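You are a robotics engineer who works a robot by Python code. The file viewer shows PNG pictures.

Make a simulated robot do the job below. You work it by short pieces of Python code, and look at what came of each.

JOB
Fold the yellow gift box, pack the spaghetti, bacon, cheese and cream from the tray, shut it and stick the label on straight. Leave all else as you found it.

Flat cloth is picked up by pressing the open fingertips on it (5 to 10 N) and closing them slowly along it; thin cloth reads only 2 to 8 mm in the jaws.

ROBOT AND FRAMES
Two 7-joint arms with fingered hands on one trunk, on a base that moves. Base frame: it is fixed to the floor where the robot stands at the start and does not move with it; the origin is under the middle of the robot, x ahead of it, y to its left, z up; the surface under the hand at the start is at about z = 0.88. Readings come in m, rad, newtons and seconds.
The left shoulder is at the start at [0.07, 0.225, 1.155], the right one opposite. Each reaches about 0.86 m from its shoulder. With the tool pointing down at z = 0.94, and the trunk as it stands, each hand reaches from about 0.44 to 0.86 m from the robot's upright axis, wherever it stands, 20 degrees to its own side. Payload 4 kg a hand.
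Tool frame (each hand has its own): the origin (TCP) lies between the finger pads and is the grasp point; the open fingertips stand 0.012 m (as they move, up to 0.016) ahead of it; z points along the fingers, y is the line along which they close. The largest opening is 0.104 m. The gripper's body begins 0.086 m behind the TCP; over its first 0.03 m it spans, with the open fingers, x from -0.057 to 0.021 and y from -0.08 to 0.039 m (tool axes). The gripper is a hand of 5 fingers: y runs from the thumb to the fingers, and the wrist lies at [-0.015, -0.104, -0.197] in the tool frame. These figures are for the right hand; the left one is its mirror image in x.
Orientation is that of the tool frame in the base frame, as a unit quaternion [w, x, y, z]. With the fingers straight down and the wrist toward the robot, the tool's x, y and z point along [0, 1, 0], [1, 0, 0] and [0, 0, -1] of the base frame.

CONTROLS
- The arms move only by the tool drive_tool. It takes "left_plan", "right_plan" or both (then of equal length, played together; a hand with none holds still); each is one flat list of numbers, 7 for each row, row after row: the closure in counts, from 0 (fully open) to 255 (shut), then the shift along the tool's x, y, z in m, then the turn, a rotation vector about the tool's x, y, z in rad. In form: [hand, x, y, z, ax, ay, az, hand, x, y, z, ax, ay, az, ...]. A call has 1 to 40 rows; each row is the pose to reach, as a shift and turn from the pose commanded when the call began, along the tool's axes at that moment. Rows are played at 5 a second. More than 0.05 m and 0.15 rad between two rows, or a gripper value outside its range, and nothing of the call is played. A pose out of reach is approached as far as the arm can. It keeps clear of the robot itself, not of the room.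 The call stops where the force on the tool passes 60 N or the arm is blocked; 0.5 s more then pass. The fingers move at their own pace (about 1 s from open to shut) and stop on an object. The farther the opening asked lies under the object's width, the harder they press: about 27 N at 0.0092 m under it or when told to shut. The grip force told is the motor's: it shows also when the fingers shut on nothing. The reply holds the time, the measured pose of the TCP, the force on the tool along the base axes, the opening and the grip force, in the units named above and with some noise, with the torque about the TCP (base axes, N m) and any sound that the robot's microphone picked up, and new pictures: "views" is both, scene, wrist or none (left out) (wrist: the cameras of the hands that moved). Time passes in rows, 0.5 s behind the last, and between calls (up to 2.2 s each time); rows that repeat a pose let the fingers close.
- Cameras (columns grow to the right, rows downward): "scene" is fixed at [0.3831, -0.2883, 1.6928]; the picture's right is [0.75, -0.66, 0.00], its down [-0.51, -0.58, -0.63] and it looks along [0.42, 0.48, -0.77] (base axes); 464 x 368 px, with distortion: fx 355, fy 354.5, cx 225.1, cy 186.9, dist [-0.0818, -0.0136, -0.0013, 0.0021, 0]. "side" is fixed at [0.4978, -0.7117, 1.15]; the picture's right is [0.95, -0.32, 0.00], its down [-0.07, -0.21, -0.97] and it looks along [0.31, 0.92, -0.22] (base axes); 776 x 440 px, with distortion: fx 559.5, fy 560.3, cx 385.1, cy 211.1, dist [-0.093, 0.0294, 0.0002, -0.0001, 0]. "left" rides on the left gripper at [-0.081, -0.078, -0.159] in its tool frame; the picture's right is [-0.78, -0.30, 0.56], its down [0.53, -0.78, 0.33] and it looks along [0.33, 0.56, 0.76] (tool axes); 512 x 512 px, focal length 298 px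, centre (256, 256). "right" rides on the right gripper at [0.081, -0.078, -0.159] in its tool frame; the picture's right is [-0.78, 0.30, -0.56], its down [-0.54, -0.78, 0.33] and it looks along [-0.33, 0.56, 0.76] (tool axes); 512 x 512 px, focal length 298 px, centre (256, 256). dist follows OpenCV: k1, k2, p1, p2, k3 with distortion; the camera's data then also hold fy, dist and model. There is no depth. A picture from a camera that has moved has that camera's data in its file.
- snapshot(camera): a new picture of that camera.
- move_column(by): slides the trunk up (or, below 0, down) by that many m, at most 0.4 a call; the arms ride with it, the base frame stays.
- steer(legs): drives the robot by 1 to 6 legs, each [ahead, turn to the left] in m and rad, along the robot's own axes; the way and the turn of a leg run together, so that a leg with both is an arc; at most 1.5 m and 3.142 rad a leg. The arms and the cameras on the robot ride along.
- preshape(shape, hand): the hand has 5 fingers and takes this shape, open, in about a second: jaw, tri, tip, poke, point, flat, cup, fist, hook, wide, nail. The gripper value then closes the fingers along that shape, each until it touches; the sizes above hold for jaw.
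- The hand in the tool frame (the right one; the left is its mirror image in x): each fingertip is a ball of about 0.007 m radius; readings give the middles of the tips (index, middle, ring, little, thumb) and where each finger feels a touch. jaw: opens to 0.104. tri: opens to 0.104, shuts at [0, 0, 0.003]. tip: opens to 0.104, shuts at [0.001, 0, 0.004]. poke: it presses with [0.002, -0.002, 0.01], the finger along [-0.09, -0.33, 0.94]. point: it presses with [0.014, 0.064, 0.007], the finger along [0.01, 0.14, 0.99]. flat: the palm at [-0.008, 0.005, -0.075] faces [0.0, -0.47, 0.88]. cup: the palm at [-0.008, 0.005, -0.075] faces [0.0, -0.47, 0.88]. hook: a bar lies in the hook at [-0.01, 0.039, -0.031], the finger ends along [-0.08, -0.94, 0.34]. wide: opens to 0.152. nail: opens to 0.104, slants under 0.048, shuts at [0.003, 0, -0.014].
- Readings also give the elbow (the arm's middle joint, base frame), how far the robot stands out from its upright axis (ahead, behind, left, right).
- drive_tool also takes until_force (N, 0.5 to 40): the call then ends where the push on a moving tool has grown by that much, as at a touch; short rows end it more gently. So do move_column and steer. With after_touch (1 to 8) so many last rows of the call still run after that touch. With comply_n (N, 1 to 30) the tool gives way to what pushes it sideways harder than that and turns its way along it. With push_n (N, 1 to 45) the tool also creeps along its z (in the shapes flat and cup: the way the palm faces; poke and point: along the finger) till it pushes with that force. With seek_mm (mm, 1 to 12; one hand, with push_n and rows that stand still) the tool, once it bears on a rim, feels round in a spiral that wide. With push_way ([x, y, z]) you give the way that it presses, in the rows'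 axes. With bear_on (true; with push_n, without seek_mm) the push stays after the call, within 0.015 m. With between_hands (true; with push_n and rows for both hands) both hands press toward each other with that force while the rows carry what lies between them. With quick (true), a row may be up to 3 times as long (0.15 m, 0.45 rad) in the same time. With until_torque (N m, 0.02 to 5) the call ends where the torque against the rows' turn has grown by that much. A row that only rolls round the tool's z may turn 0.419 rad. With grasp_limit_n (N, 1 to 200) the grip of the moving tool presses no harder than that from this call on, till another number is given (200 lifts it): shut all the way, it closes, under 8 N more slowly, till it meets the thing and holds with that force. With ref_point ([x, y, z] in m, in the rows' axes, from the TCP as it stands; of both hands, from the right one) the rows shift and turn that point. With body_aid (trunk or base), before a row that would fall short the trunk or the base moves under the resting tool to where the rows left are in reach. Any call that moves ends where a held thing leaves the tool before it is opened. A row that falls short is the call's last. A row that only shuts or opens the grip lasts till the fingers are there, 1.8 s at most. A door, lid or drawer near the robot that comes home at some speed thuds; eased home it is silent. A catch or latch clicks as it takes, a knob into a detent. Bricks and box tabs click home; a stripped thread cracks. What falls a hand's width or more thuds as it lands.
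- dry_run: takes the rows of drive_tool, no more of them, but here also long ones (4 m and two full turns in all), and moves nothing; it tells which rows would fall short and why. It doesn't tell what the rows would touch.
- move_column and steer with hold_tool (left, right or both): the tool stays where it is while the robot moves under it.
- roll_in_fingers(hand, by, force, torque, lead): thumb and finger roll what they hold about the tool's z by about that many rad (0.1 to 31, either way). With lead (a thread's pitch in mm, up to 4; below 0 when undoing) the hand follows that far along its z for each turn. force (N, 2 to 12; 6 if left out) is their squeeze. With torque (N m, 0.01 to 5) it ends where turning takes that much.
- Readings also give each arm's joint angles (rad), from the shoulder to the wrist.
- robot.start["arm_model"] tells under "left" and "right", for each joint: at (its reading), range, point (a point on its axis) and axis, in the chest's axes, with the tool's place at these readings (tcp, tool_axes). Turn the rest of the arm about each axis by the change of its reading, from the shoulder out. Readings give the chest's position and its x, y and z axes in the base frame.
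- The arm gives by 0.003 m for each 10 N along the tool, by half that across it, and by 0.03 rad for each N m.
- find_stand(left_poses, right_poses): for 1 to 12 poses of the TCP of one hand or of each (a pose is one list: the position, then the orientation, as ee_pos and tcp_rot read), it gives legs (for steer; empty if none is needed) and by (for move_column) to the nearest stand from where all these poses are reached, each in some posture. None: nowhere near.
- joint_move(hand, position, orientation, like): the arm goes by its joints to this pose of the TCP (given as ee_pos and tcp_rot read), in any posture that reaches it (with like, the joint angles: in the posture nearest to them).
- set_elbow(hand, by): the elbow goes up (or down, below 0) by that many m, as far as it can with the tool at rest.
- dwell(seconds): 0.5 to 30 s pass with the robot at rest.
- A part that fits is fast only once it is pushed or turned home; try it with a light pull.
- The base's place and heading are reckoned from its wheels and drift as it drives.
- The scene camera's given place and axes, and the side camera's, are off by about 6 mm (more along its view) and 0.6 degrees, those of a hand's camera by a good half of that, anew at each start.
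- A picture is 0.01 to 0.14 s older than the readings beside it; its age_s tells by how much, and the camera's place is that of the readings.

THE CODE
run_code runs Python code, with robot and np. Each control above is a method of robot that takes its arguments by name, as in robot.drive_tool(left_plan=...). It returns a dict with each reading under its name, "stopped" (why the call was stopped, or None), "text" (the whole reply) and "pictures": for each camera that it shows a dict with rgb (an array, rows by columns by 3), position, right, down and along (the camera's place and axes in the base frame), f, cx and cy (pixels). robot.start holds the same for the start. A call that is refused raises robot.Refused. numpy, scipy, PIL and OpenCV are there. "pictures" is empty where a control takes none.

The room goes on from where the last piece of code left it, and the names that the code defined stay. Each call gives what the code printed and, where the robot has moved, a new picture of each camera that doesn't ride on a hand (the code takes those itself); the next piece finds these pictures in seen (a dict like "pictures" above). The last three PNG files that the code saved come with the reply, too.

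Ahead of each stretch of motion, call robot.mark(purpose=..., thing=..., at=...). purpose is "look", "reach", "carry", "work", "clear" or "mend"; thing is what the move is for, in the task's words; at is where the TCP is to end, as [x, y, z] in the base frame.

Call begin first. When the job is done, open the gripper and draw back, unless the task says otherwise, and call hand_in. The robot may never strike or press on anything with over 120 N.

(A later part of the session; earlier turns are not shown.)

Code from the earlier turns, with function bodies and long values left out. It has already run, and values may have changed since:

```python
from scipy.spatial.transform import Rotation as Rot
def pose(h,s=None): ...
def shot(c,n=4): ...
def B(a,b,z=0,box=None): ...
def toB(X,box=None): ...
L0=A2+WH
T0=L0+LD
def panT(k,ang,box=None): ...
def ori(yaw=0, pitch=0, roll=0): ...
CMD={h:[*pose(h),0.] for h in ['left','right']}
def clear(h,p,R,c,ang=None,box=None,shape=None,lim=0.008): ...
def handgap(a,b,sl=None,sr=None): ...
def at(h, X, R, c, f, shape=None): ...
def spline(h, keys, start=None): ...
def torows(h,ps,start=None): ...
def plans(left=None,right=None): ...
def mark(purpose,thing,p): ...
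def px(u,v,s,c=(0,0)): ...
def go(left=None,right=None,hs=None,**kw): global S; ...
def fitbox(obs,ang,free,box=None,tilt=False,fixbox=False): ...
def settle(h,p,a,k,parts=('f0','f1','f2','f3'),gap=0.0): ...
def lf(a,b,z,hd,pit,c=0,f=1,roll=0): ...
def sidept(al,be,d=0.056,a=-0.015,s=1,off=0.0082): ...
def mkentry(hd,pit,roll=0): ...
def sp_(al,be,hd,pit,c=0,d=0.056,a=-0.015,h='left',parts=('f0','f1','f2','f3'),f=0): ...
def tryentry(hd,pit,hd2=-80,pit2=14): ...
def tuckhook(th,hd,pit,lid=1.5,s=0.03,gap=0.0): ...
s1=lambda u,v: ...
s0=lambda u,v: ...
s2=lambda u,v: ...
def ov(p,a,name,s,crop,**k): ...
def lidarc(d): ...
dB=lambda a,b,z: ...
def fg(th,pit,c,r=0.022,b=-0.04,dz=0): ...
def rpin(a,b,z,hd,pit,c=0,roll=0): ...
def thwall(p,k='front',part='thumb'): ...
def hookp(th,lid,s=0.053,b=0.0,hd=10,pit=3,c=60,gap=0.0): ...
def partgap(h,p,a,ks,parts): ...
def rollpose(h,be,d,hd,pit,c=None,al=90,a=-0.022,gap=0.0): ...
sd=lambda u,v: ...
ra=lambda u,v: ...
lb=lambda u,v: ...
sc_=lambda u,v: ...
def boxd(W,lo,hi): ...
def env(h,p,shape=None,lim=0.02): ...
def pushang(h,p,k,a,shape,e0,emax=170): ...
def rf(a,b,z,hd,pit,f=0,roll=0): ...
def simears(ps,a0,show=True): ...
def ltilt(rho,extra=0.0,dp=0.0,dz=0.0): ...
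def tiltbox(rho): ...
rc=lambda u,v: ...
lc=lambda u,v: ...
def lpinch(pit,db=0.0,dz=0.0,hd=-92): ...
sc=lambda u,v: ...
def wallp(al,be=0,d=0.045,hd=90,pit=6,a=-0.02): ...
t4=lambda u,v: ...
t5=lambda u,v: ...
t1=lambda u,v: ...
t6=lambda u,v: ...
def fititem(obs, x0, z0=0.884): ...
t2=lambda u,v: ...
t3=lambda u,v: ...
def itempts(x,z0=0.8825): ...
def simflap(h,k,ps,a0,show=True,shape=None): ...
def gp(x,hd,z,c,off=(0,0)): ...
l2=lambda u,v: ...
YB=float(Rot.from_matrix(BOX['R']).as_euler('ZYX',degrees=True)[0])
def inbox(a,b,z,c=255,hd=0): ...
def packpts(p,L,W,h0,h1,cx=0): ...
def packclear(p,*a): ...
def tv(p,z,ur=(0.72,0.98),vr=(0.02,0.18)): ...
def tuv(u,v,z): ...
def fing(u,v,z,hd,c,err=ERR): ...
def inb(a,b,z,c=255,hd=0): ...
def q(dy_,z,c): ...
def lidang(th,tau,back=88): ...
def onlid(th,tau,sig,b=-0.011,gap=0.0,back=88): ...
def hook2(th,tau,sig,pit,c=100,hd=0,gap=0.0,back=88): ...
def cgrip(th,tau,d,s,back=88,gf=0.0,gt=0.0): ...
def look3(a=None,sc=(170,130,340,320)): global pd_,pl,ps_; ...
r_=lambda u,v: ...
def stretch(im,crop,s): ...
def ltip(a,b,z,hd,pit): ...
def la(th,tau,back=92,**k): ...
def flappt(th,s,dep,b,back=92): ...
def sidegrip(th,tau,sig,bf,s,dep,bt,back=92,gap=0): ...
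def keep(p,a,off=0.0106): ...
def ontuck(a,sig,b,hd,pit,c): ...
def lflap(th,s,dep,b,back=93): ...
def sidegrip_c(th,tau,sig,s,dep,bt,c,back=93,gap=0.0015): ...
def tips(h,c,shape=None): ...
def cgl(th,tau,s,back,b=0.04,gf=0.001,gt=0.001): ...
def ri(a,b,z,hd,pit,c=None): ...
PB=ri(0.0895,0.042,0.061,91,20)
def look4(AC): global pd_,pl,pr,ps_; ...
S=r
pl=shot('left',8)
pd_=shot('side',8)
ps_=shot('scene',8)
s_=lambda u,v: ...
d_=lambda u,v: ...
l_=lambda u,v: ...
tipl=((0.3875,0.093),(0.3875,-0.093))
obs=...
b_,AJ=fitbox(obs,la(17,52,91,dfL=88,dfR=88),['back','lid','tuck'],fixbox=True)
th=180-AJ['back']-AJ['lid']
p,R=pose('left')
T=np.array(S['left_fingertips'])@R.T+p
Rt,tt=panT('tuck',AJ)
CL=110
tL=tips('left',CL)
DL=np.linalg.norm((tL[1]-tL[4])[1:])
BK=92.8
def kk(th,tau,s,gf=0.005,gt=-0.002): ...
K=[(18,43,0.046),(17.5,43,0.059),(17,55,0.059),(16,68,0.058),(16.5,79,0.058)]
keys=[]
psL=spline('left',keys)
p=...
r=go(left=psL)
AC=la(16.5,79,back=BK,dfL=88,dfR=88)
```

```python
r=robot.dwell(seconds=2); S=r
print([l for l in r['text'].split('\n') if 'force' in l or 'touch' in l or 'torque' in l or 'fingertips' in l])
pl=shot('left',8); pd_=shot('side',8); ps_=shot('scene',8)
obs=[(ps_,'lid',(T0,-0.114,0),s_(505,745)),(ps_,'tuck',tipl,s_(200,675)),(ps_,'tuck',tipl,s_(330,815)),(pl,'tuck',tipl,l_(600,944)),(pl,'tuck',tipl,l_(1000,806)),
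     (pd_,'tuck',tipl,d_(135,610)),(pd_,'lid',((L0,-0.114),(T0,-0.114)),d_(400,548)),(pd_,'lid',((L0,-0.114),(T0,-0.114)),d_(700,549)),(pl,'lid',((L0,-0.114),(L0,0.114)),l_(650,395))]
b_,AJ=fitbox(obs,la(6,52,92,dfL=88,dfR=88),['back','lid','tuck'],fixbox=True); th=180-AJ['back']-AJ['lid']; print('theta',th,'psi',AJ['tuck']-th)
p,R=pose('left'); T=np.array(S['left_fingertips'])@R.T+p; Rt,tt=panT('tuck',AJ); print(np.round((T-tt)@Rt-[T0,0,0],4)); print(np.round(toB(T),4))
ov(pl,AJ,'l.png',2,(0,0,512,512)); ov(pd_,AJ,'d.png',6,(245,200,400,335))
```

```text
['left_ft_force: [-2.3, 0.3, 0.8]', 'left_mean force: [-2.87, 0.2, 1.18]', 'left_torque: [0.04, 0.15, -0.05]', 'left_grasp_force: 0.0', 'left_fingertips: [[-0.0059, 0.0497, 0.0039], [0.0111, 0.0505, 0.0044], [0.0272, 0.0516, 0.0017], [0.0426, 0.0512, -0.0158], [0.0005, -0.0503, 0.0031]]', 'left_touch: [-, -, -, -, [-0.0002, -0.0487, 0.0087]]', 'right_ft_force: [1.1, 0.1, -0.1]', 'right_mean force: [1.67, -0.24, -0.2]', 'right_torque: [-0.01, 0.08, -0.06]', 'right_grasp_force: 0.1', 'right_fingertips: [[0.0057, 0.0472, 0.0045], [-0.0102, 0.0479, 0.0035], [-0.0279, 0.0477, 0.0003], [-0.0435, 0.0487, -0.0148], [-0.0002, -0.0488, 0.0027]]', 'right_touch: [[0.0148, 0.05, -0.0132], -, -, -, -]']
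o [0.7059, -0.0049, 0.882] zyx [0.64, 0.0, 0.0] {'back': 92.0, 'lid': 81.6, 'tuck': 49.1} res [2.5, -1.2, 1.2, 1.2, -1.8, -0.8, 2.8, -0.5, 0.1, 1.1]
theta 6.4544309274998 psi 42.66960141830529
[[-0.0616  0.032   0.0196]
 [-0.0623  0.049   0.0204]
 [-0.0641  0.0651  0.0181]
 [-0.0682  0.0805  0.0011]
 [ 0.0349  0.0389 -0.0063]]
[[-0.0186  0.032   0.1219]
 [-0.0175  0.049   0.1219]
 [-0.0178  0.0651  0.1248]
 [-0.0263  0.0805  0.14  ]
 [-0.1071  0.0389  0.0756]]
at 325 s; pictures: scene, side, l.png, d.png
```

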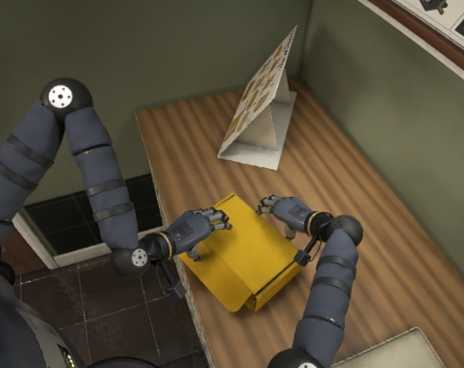

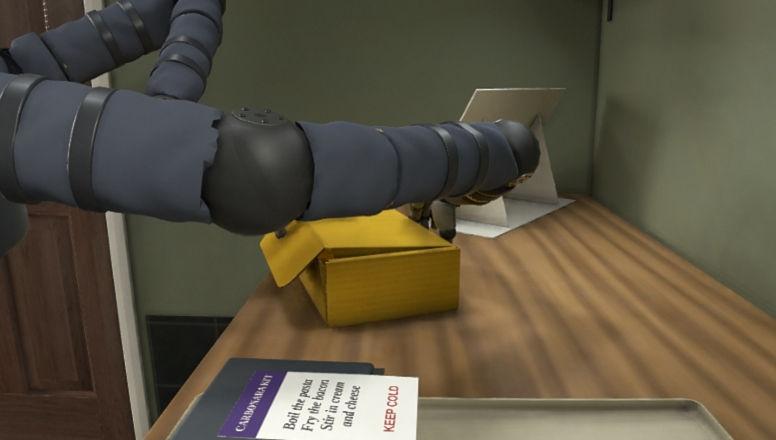

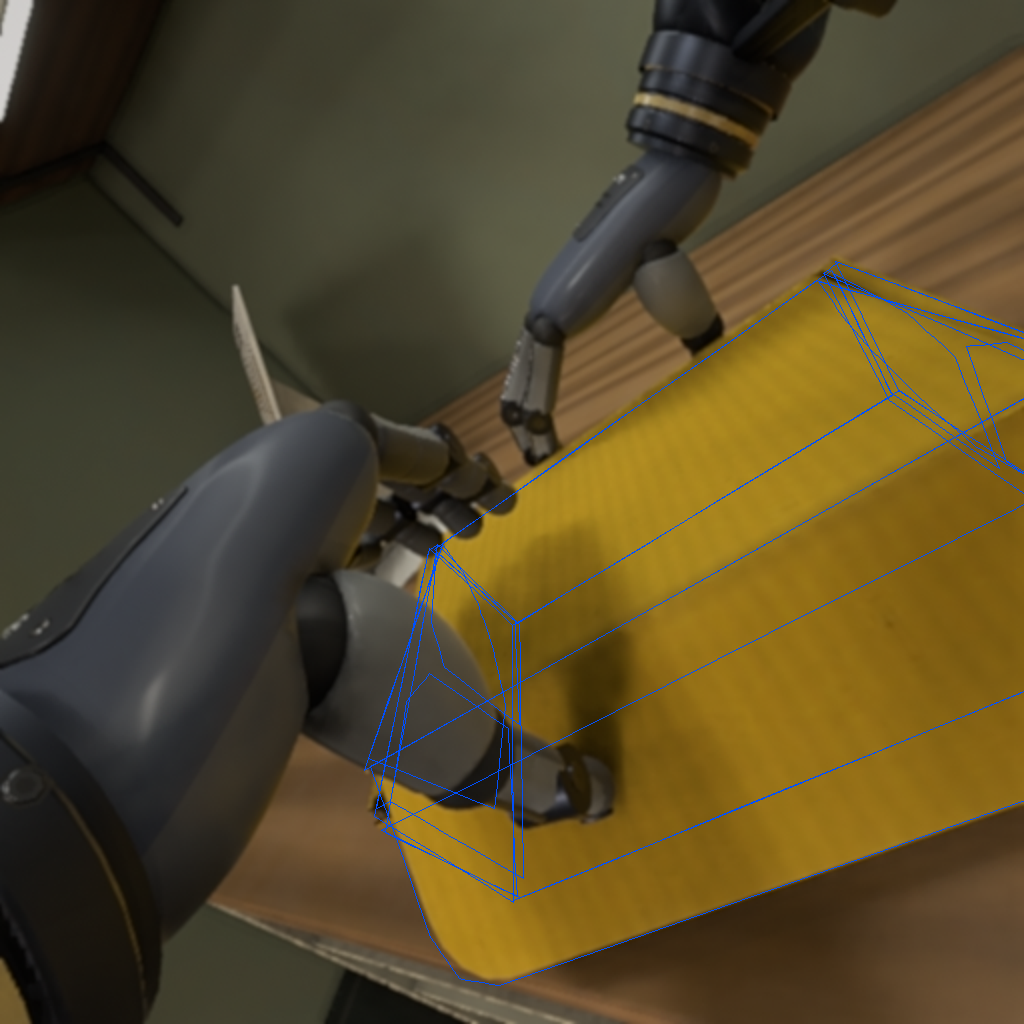

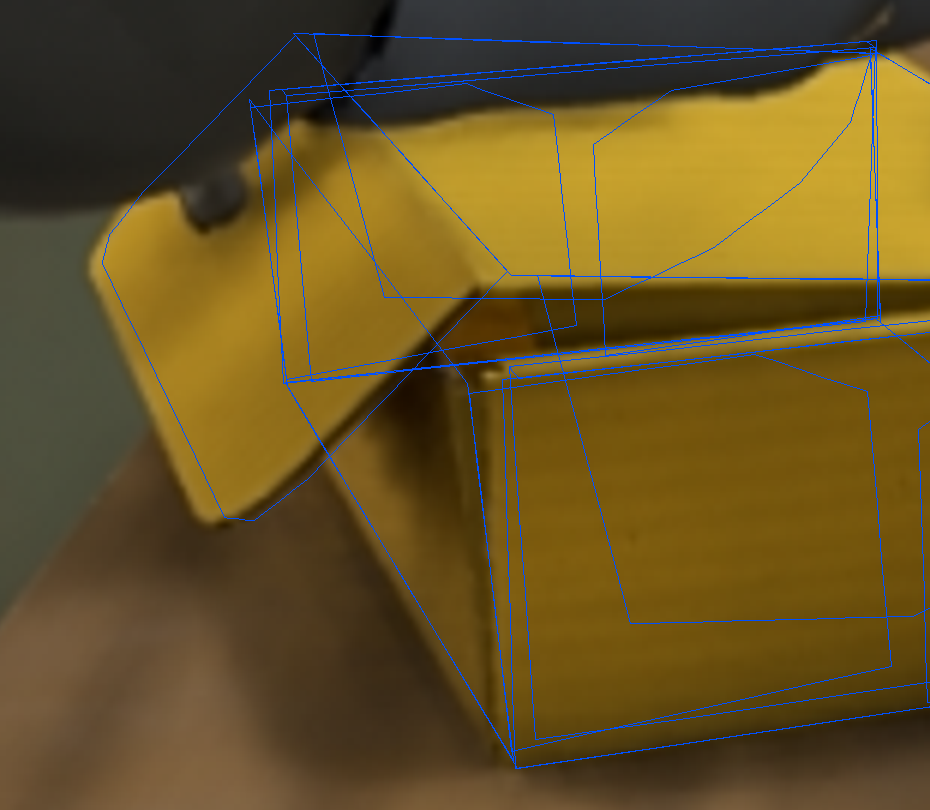

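```python
OFFL=np.array([0.002,0.001,-0.003])
def thp(a,z,pit,b=0.04): 
    p=at('left',B(a,b,z),ori(YB,pit),CL,4); return (p[0]+OFFL,p[1],p[2])
keys=[(3,thp(-0.127,0.059,29)),(2,thp(-0.118,0.049,33)),(2,thp(-0.106,0.045,36)),(2,thp(-0.0965,0.046,38))]
psL=spline('left',keys); print(torows('left',psL)[1])
for p in psL[1::2]+psL[-1:]: print(np.round(toB(p[0]-OFFL+p[1]@tL[1]),3),clear('left',p[0]-OFFL,p[1],p[2],ang=la(8,90,92,front=90),lim=0.012))
r=robot.dry_run(**plans(psL,None)); print(r['text'][:80])
if 'every row is in reach' in r['text']:
    mark('work','tuck flap of the lid',psL[-1][0])
    r=go(left=psL); print(r['stopped'])
    AC=la(7,85,back=92,dfL=88,dfR=88,front=90); look4(AC); ov(pd_,AC,'d.png',6,(245,200,400,335))
```

```text
[0.01093869 0.04053342]
[-0.034  0.051  0.111] ['lid-f1 10']
[-0.037  0.051  0.103] ['lid-f1 2']
[-0.029  0.051  0.102] ['lid-f1 2']
[-0.019  0.051  0.104] ['front-thumb 11', 'lid-f1 5', 'tuck-thumb 8']
[-0.016  0.051  0.106] ['front-thumb 7', 'lid-f1 8', 'tuck-thumb 4']
every row is in reach
left fingertips at the last pose, as now bent (base frame)
left err mm [-3.3 -0.4  2.1] rad 0.010
time: 327.0
left_ee_pos: [0.6459, 0.035, 0.9597]
left_ft_force: [-5.5, -0.4, 0.7]
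left_finger_gap: 0.0898
left_grasp_force: 0.0
left_touch: [-, -, -, -, [-0.0005, -0.0526, 0.007]]
left_joint angles: [1.866, 0.216, -2.222, 2.279, 0.337, -1.759, 2.309]
right_ee_pos: [0.8026, -0.0091, 0.9297]
right_ft_force: [4.0, 0.8, 0.6]
right_finger_gap: 0.0841
right_grasp_force: 0.0
right_touch: [[0.0131, 0.0503, -0.0135], -, -, -, -]
right_joint angles: [1.358, 0.262, -1.316, 0.735, 2.244, -1.206, -1.346]
left joints allow a turn about the tool's z of: [1.745, -0.698]
robot x, y, heading: [0.1511, 0.0011, -0.002]
chest position: [0.1489, 0.001, 1.1553]
None
at 327 s; pictures: scene, side, l.png, s.png, d.png
```

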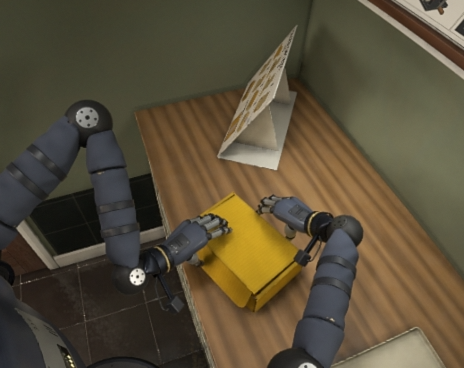

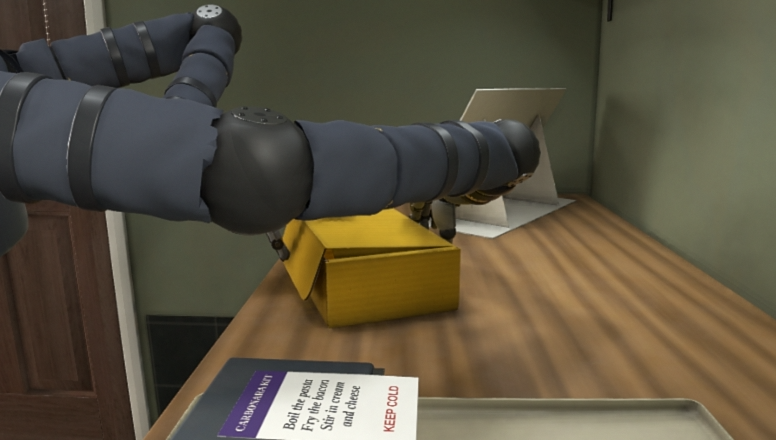

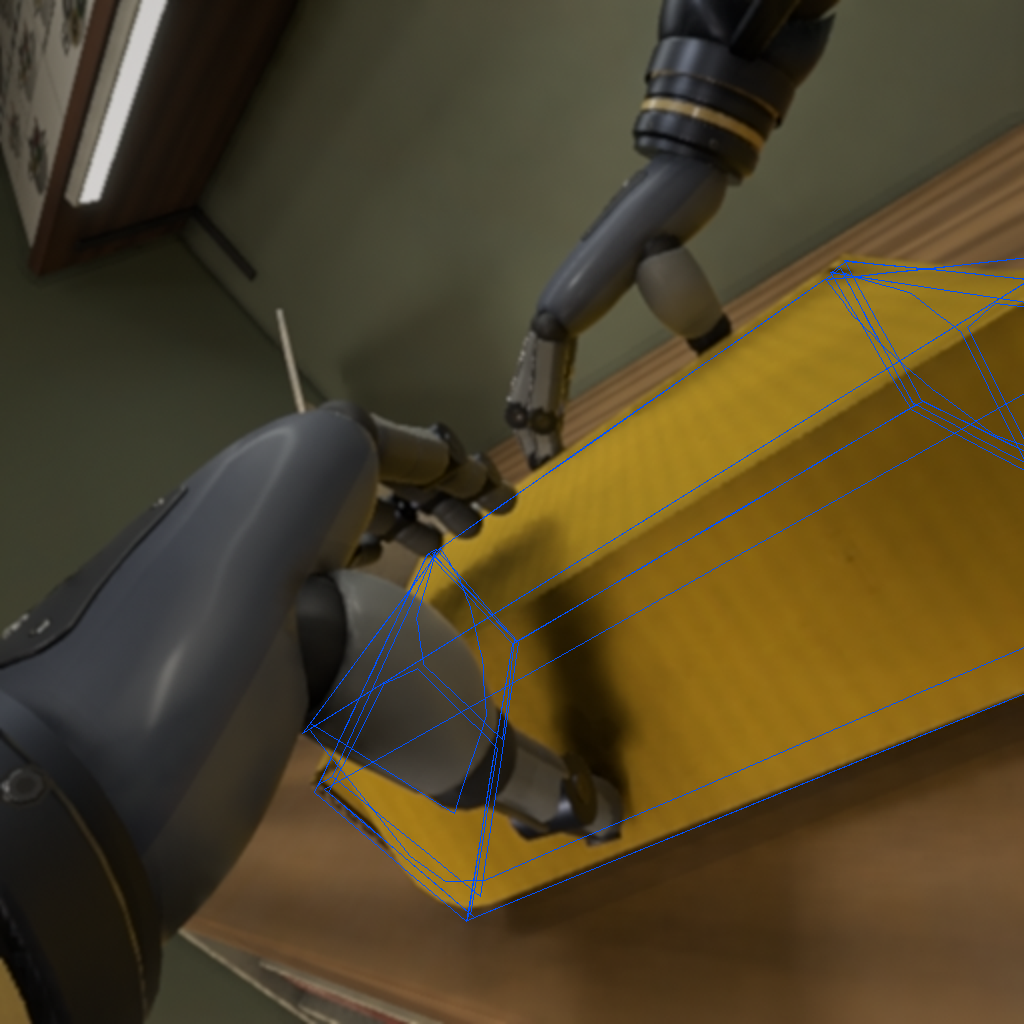

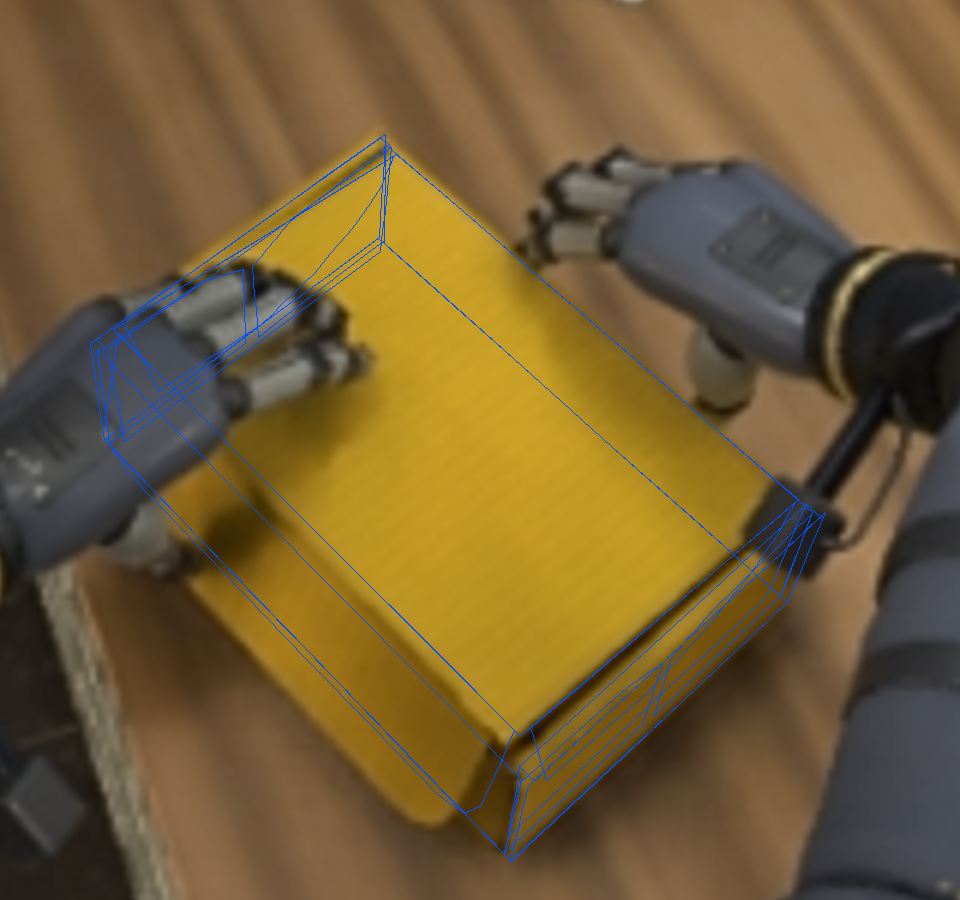

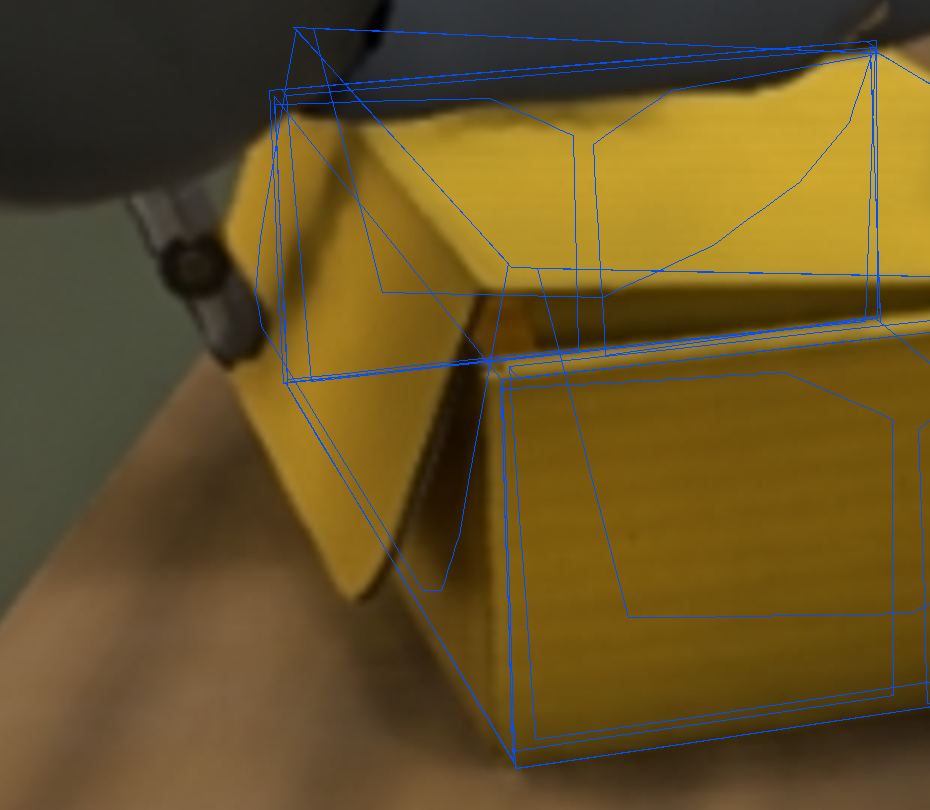

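```python
pl=shot('left',8); pd_=shot('side',10); ps_=shot('scene',10)
d6=lambda u,v:px(u,v,6,(245,200))
obs=[(ps_,'lid',(T0,-0.114,0),s_(505,745)),(ps_,'tuck',tipl,s_(250,650)),(ps_,'tuck',tipl,s_(380,790)),(pl,'tuck',tipl,l_(600,860)),(pl,'tuck',tipl,l_(1000,704)),
     (pd_,'tuck',tipl,d6(290,480)),(pd_,'lid',(T0,-0.114,0),d6(484,288)),(pd_,'lid',((L0,-0.114),(T0,-0.114)),d6(900,284)),(pl,'lid',((L0,-0.114),(L0,0.114)),l_(650,392)),
     (pd_,'base',(-0.082,-0.1248,-0.001),d6(498,768)),(pd_,'outR',(0.082,-0.2028,-0.001),d_(803,553)),(pd_,'outR',(-0.082,-0.2028,-0.001),d6(500,383)),(ps_,'outL',(0.082,0.2028,-0.001),s_(381,130)),(ps_,'base',(-0.082,-0.1248,-0.001),s_(506,862)),(pl,'outR',(0.082,-0.2028,-0.001),l_(838,260))]
b_,AJ=fitbox(obs,la(6,76,92,dfL=88,dfR=88,front=90),['back','lid','tuck']); th=180-AJ['back']-AJ['lid']; print('theta',th,'psi',AJ['tuck']-th)
p,R=pose('left'); T=np.array(S['left_fingertips'])@R.T+p; Rt,tt=panT('tuck',AJ,b_); print(np.round((T-tt)@Rt-[T0,0,0],4)); print(np.round(toB(T,b_),4))
ov(pl,AJ,'l.png',2,(0,0,512,512),box=b_); ov(pd_,AJ,'d.png',5,(260,195,475,335),box=b_); ov(ps_,AJ,'s.png',6,(170,170,330,320),box=b_)
```

```text
o [0.7061, -0.0018, 0.882] zyx [0.08, 0.0, 0.0] {'back': 93.1, 'lid': 81.1, 'tuck': 76.8} res [0.3, -1.3, 1.4, 1.5, -1.6, -0.8, 1.7, 1.5, -1.2, -0.4, 4.3, 1.2, -0.3, 0.7, 0.3, -1.1, -1.2, 0.3, -0.3, -0.9, -0.8, 2.0, 1.5]
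theta 5.813344466066241 psi 71.01695530639317
[[-0.0311  0.0313  0.0534]
 [-0.0315  0.0483  0.0541]
 [-0.0339  0.0644  0.0523]
 [-0.0432  0.0797  0.0373]
 [ 0.0556  0.0359 -0.0066]]
[[-0.0183  0.0313  0.1048]
 [-0.0175  0.0483  0.1049]
 [-0.0184  0.0644  0.1078]
 [-0.0295  0.0797  0.1215]
 [-0.1033  0.0359  0.0424]]
at 327 s; pictures: l.png, d.png, s.png
```

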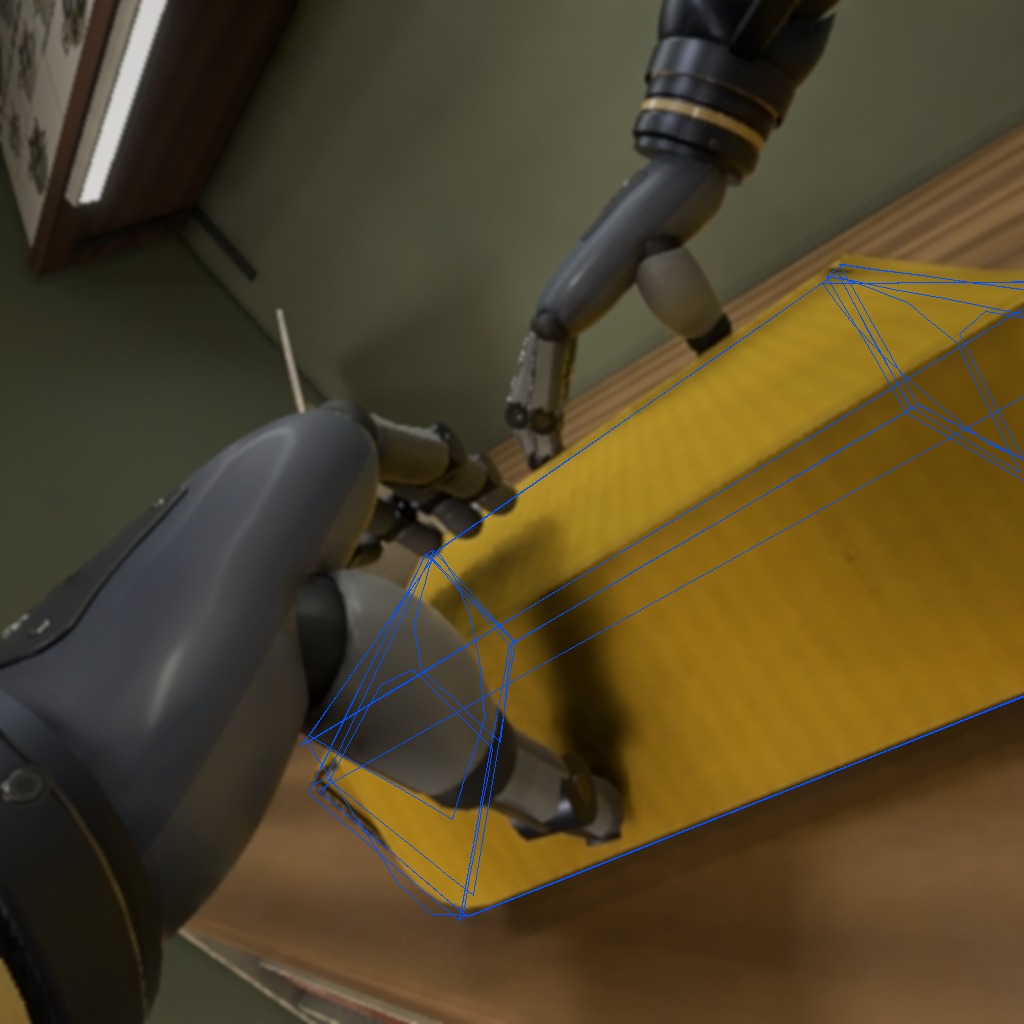

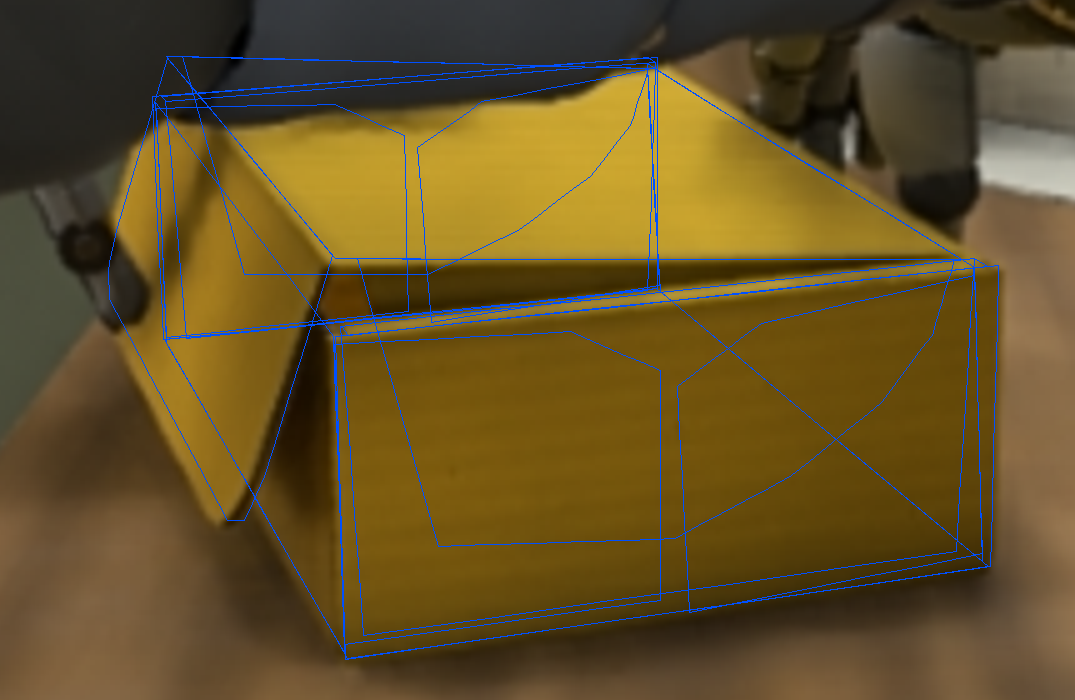

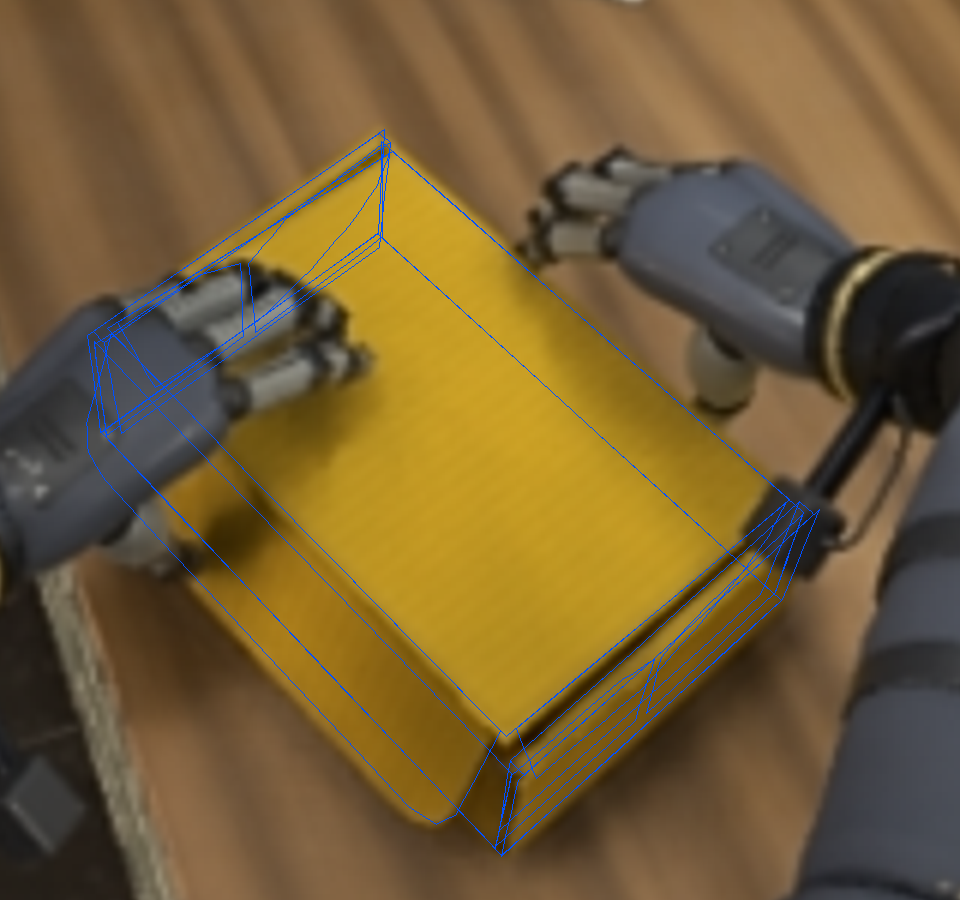

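```python
BOX=b_; YB=float(Rot.from_matrix(BOX['R']).as_euler('ZYX',degrees=True)[0]); BK=93.1
def lift(th,tau,s,gf=0.008,defl=0.0055,b=0.036):
    p,pit,d=cgl(th,tau,s,BK,b=b,gf=gf,gt=-0.002)
    return (p[0]+p[1][:,1]*defl+OFFL+[0.001,0,0],p[1],p[2]),pit,d
for k in [(5.8,77,0.0556),(10,85,0.054),(16,91.5,0.054),(22,96,0.054),(28,101,0.054),(31,104,0.054)]:
    p,pit,d=lift(*k); print(k,round(pit),round(d,3),np.round(toB(p[0]-OFFL+p[1]@tL[4]),4),handgap(p,PB)[0])
keys=[(3,lift(10,85,0.054)[0]),(3,lift(17,92,0.054)[0])]
psL=spline('left',keys); print(torows('left',psL)[1])
mark('work','tuck flap of the lid',psL[-1][0])
r=go(left=psL); print(r['stopped'])
AC=la(17,92,back=BK,dfL=88,dfR=88,front=90); look4(AC); ov(pd_,AC,'d.png',5,(260,175,475,335))
```

```text
(5.8, 77, 0.0556) 39 0.053 [-0.0978  0.036   0.0457] 0.09
(10, 85, 0.054) 35 0.06 [-0.0921  0.036   0.0569] 0.081
(16, 91.5, 0.054) 30 0.066 [-0.0877  0.036   0.0723] 0.073
(22, 96, 0.054) 24 0.07 [-0.0834  0.036   0.0879] 0.065
(28, 101, 0.054) 18 0.075 [-0.0772  0.036   0.1026] 0.057
(31, 104, 0.054) 15 0.078 [-0.073   0.036   0.1095] 0.052
[0.00623156 0.04421845]
left err mm [-3.  -1.3  1.3] rad 0.008
time: 328.7
left_ee_pos: [0.6605, 0.0338, 0.9816]
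left_ft_force: [-5.1, -0.5, -0.2]
left_finger_gap: 0.0861
left_grasp_force: 0.0
left_touch: [-, -, -, -, [0.0016, -0.0483, 0.0071]]
left_joint angles: [1.974, 0.311, -2.126, 2.244, 0.543, -1.529, 2.168]
right_ee_pos: [0.8039, -0.0082, 0.929]
right_ft_force: [5.5, -1.0, 0.0]
right_finger_gap: 0.0833
right_grasp_force: 0.1
right_touch: [[0.0136, 0.0503, -0.0133], -, -, -, -]
right_joint angles: [1.363, 0.264, -1.316, 0.737, 2.244, -1.206, -1.337]
left joints allow a turn about the tool's z of: [1.396, -1.047]
robot x, y, heading: [0.1511, 0.0011, -0.002]
chest position: [0.1488, 0.0007, 1.1514]
None
at 329 s; pictures: scene, side, l.png, s.png, d.png
```

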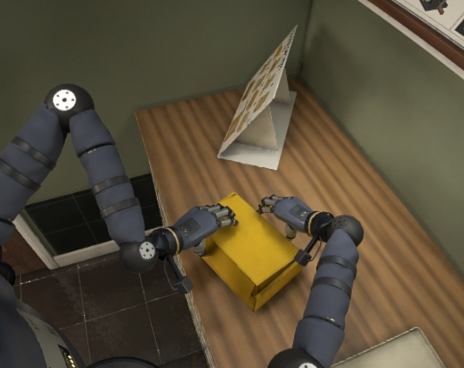

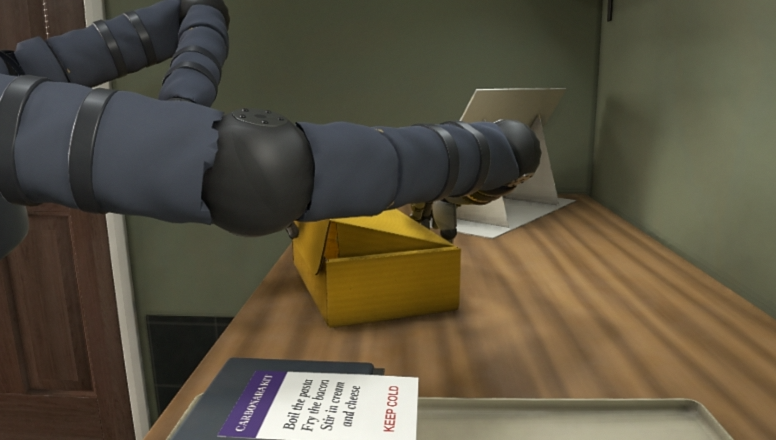

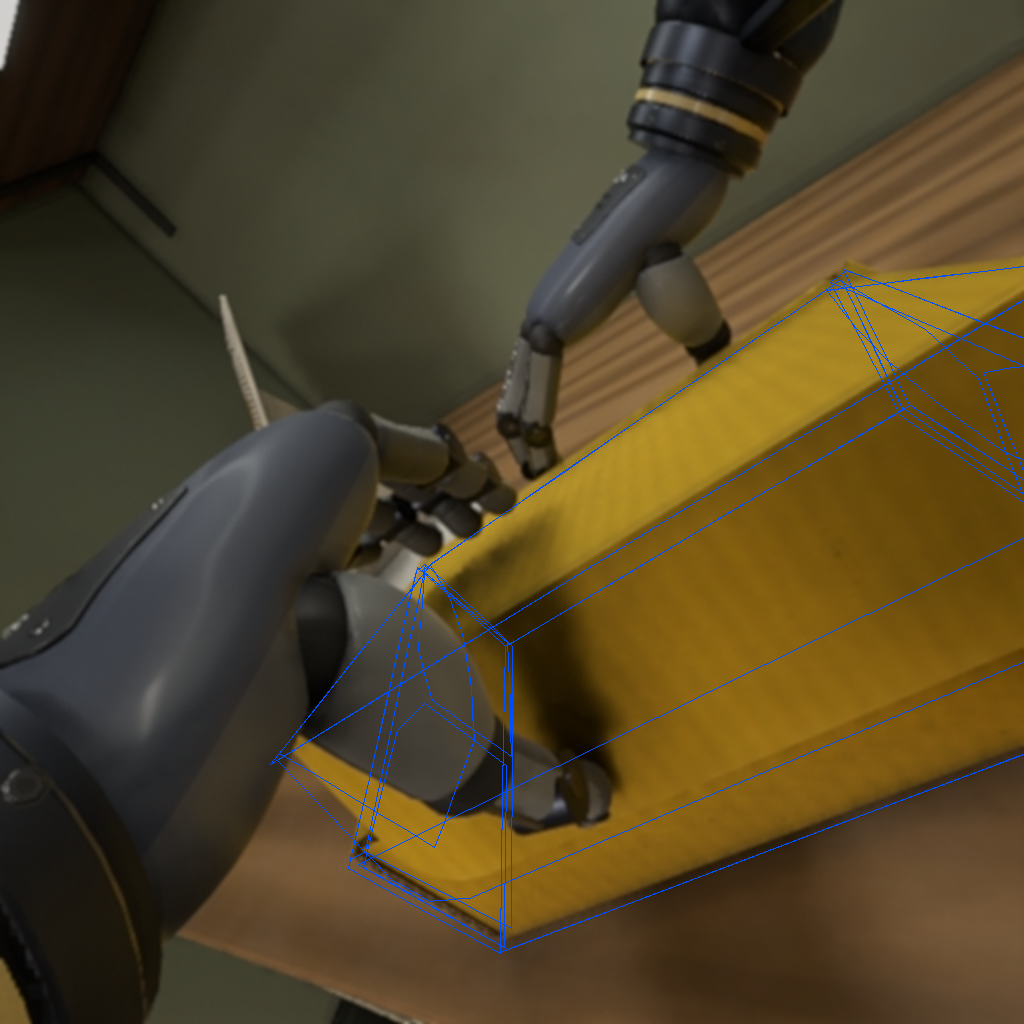

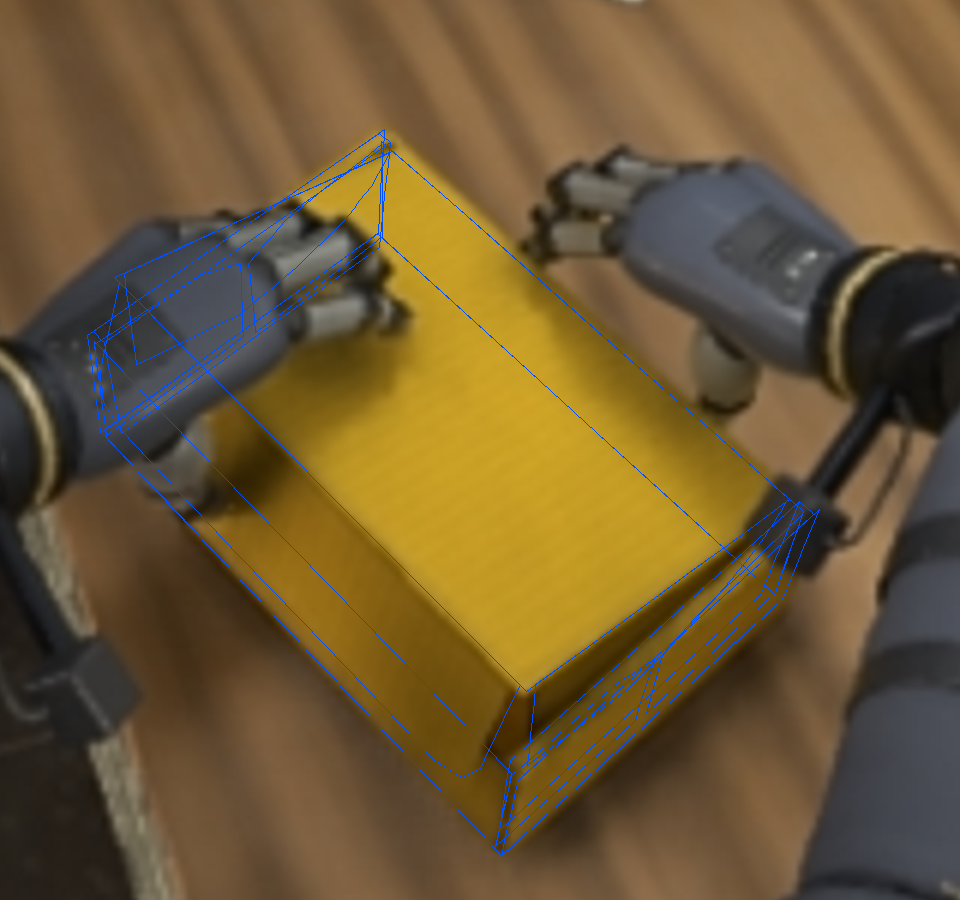

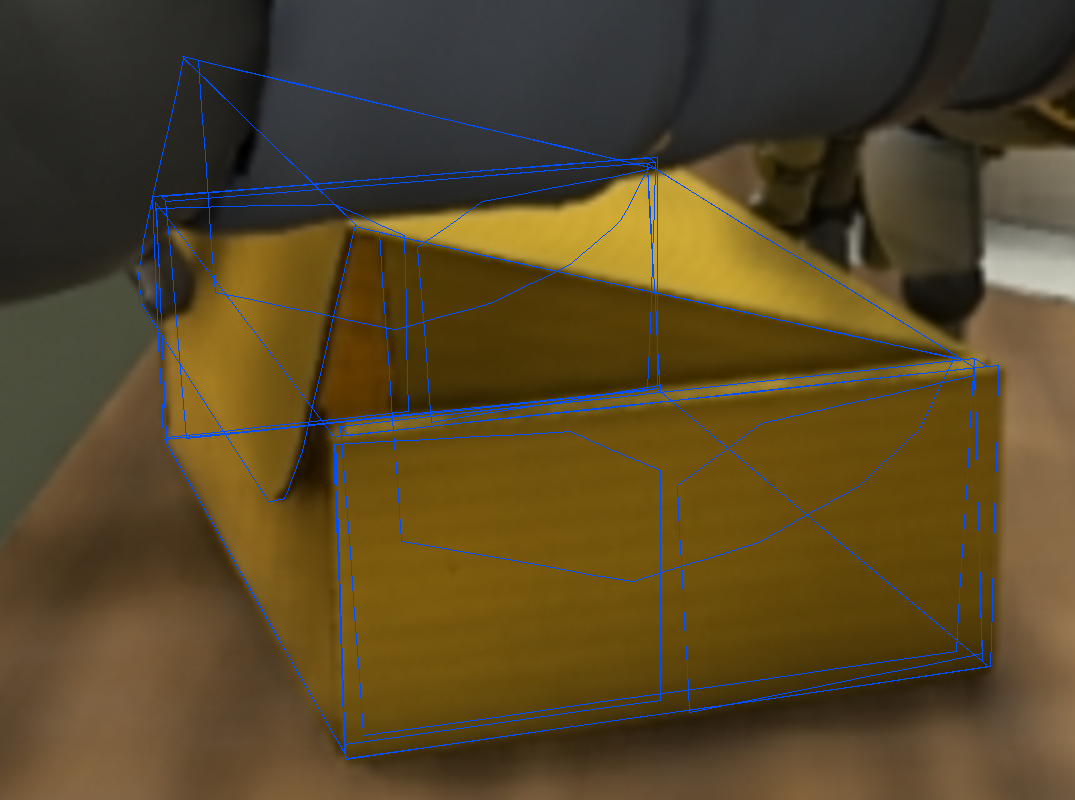

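```python
keys=[(3,lift(24,97.5,0.054,defl=0.004)[0]),(3,lift(29.5,103.5,0.054,gf=0.006,defl=0.003)[0])]
psL=spline('left',keys); print(torows('left',psL)[1])
mark('work','tuck flap of the lid',psL[-1][0])
r=go(left=psL); print(r['stopped'])
AC=la(29.5,103.5,back=BK,dfL=88,dfR=88,front=90); look4(AC); ov(pd_,AC,'d.png',5,(260,175,475,335))
```

```text
[0.00555777 0.0498558 ]
left err mm [-3.2  0.2  2.2] rad 0.006
time: 330.4
left_ee_pos: [0.6761, 0.0354, 1.001]
left_ft_force: [-3.5, 0.0, 0.3]
left_finger_gap: 0.0854
left_grasp_force: 0.1
left_touch: [-, -, -, -, [0.0006, -0.0445, 0.0061]]
left_joint angles: [2.044, 0.389, -2.021, 2.098, 0.894, -1.295, 1.897]
right_ee_pos: [0.8046, -0.0085, 0.931]
right_ft_force: [5.0, -0.3, 0.6]
right_finger_gap: 0.0855
right_grasp_force: 0.1
right_touch: [[0.013, 0.0492, -0.0128], -, -, -, -]
right_joint angles: [1.361, 0.264, -1.316, 0.738, 2.244, -1.204, -1.339]
left joints allow a turn about the tool's z of: [1.047, -1.571]
robot x, y, heading: [0.1511, 0.0011, -0.002]
chest position: [0.1488, 0.0003, 1.1528]
None
at 330 s; pictures: scene, side, l.png, s.png, d.png
```

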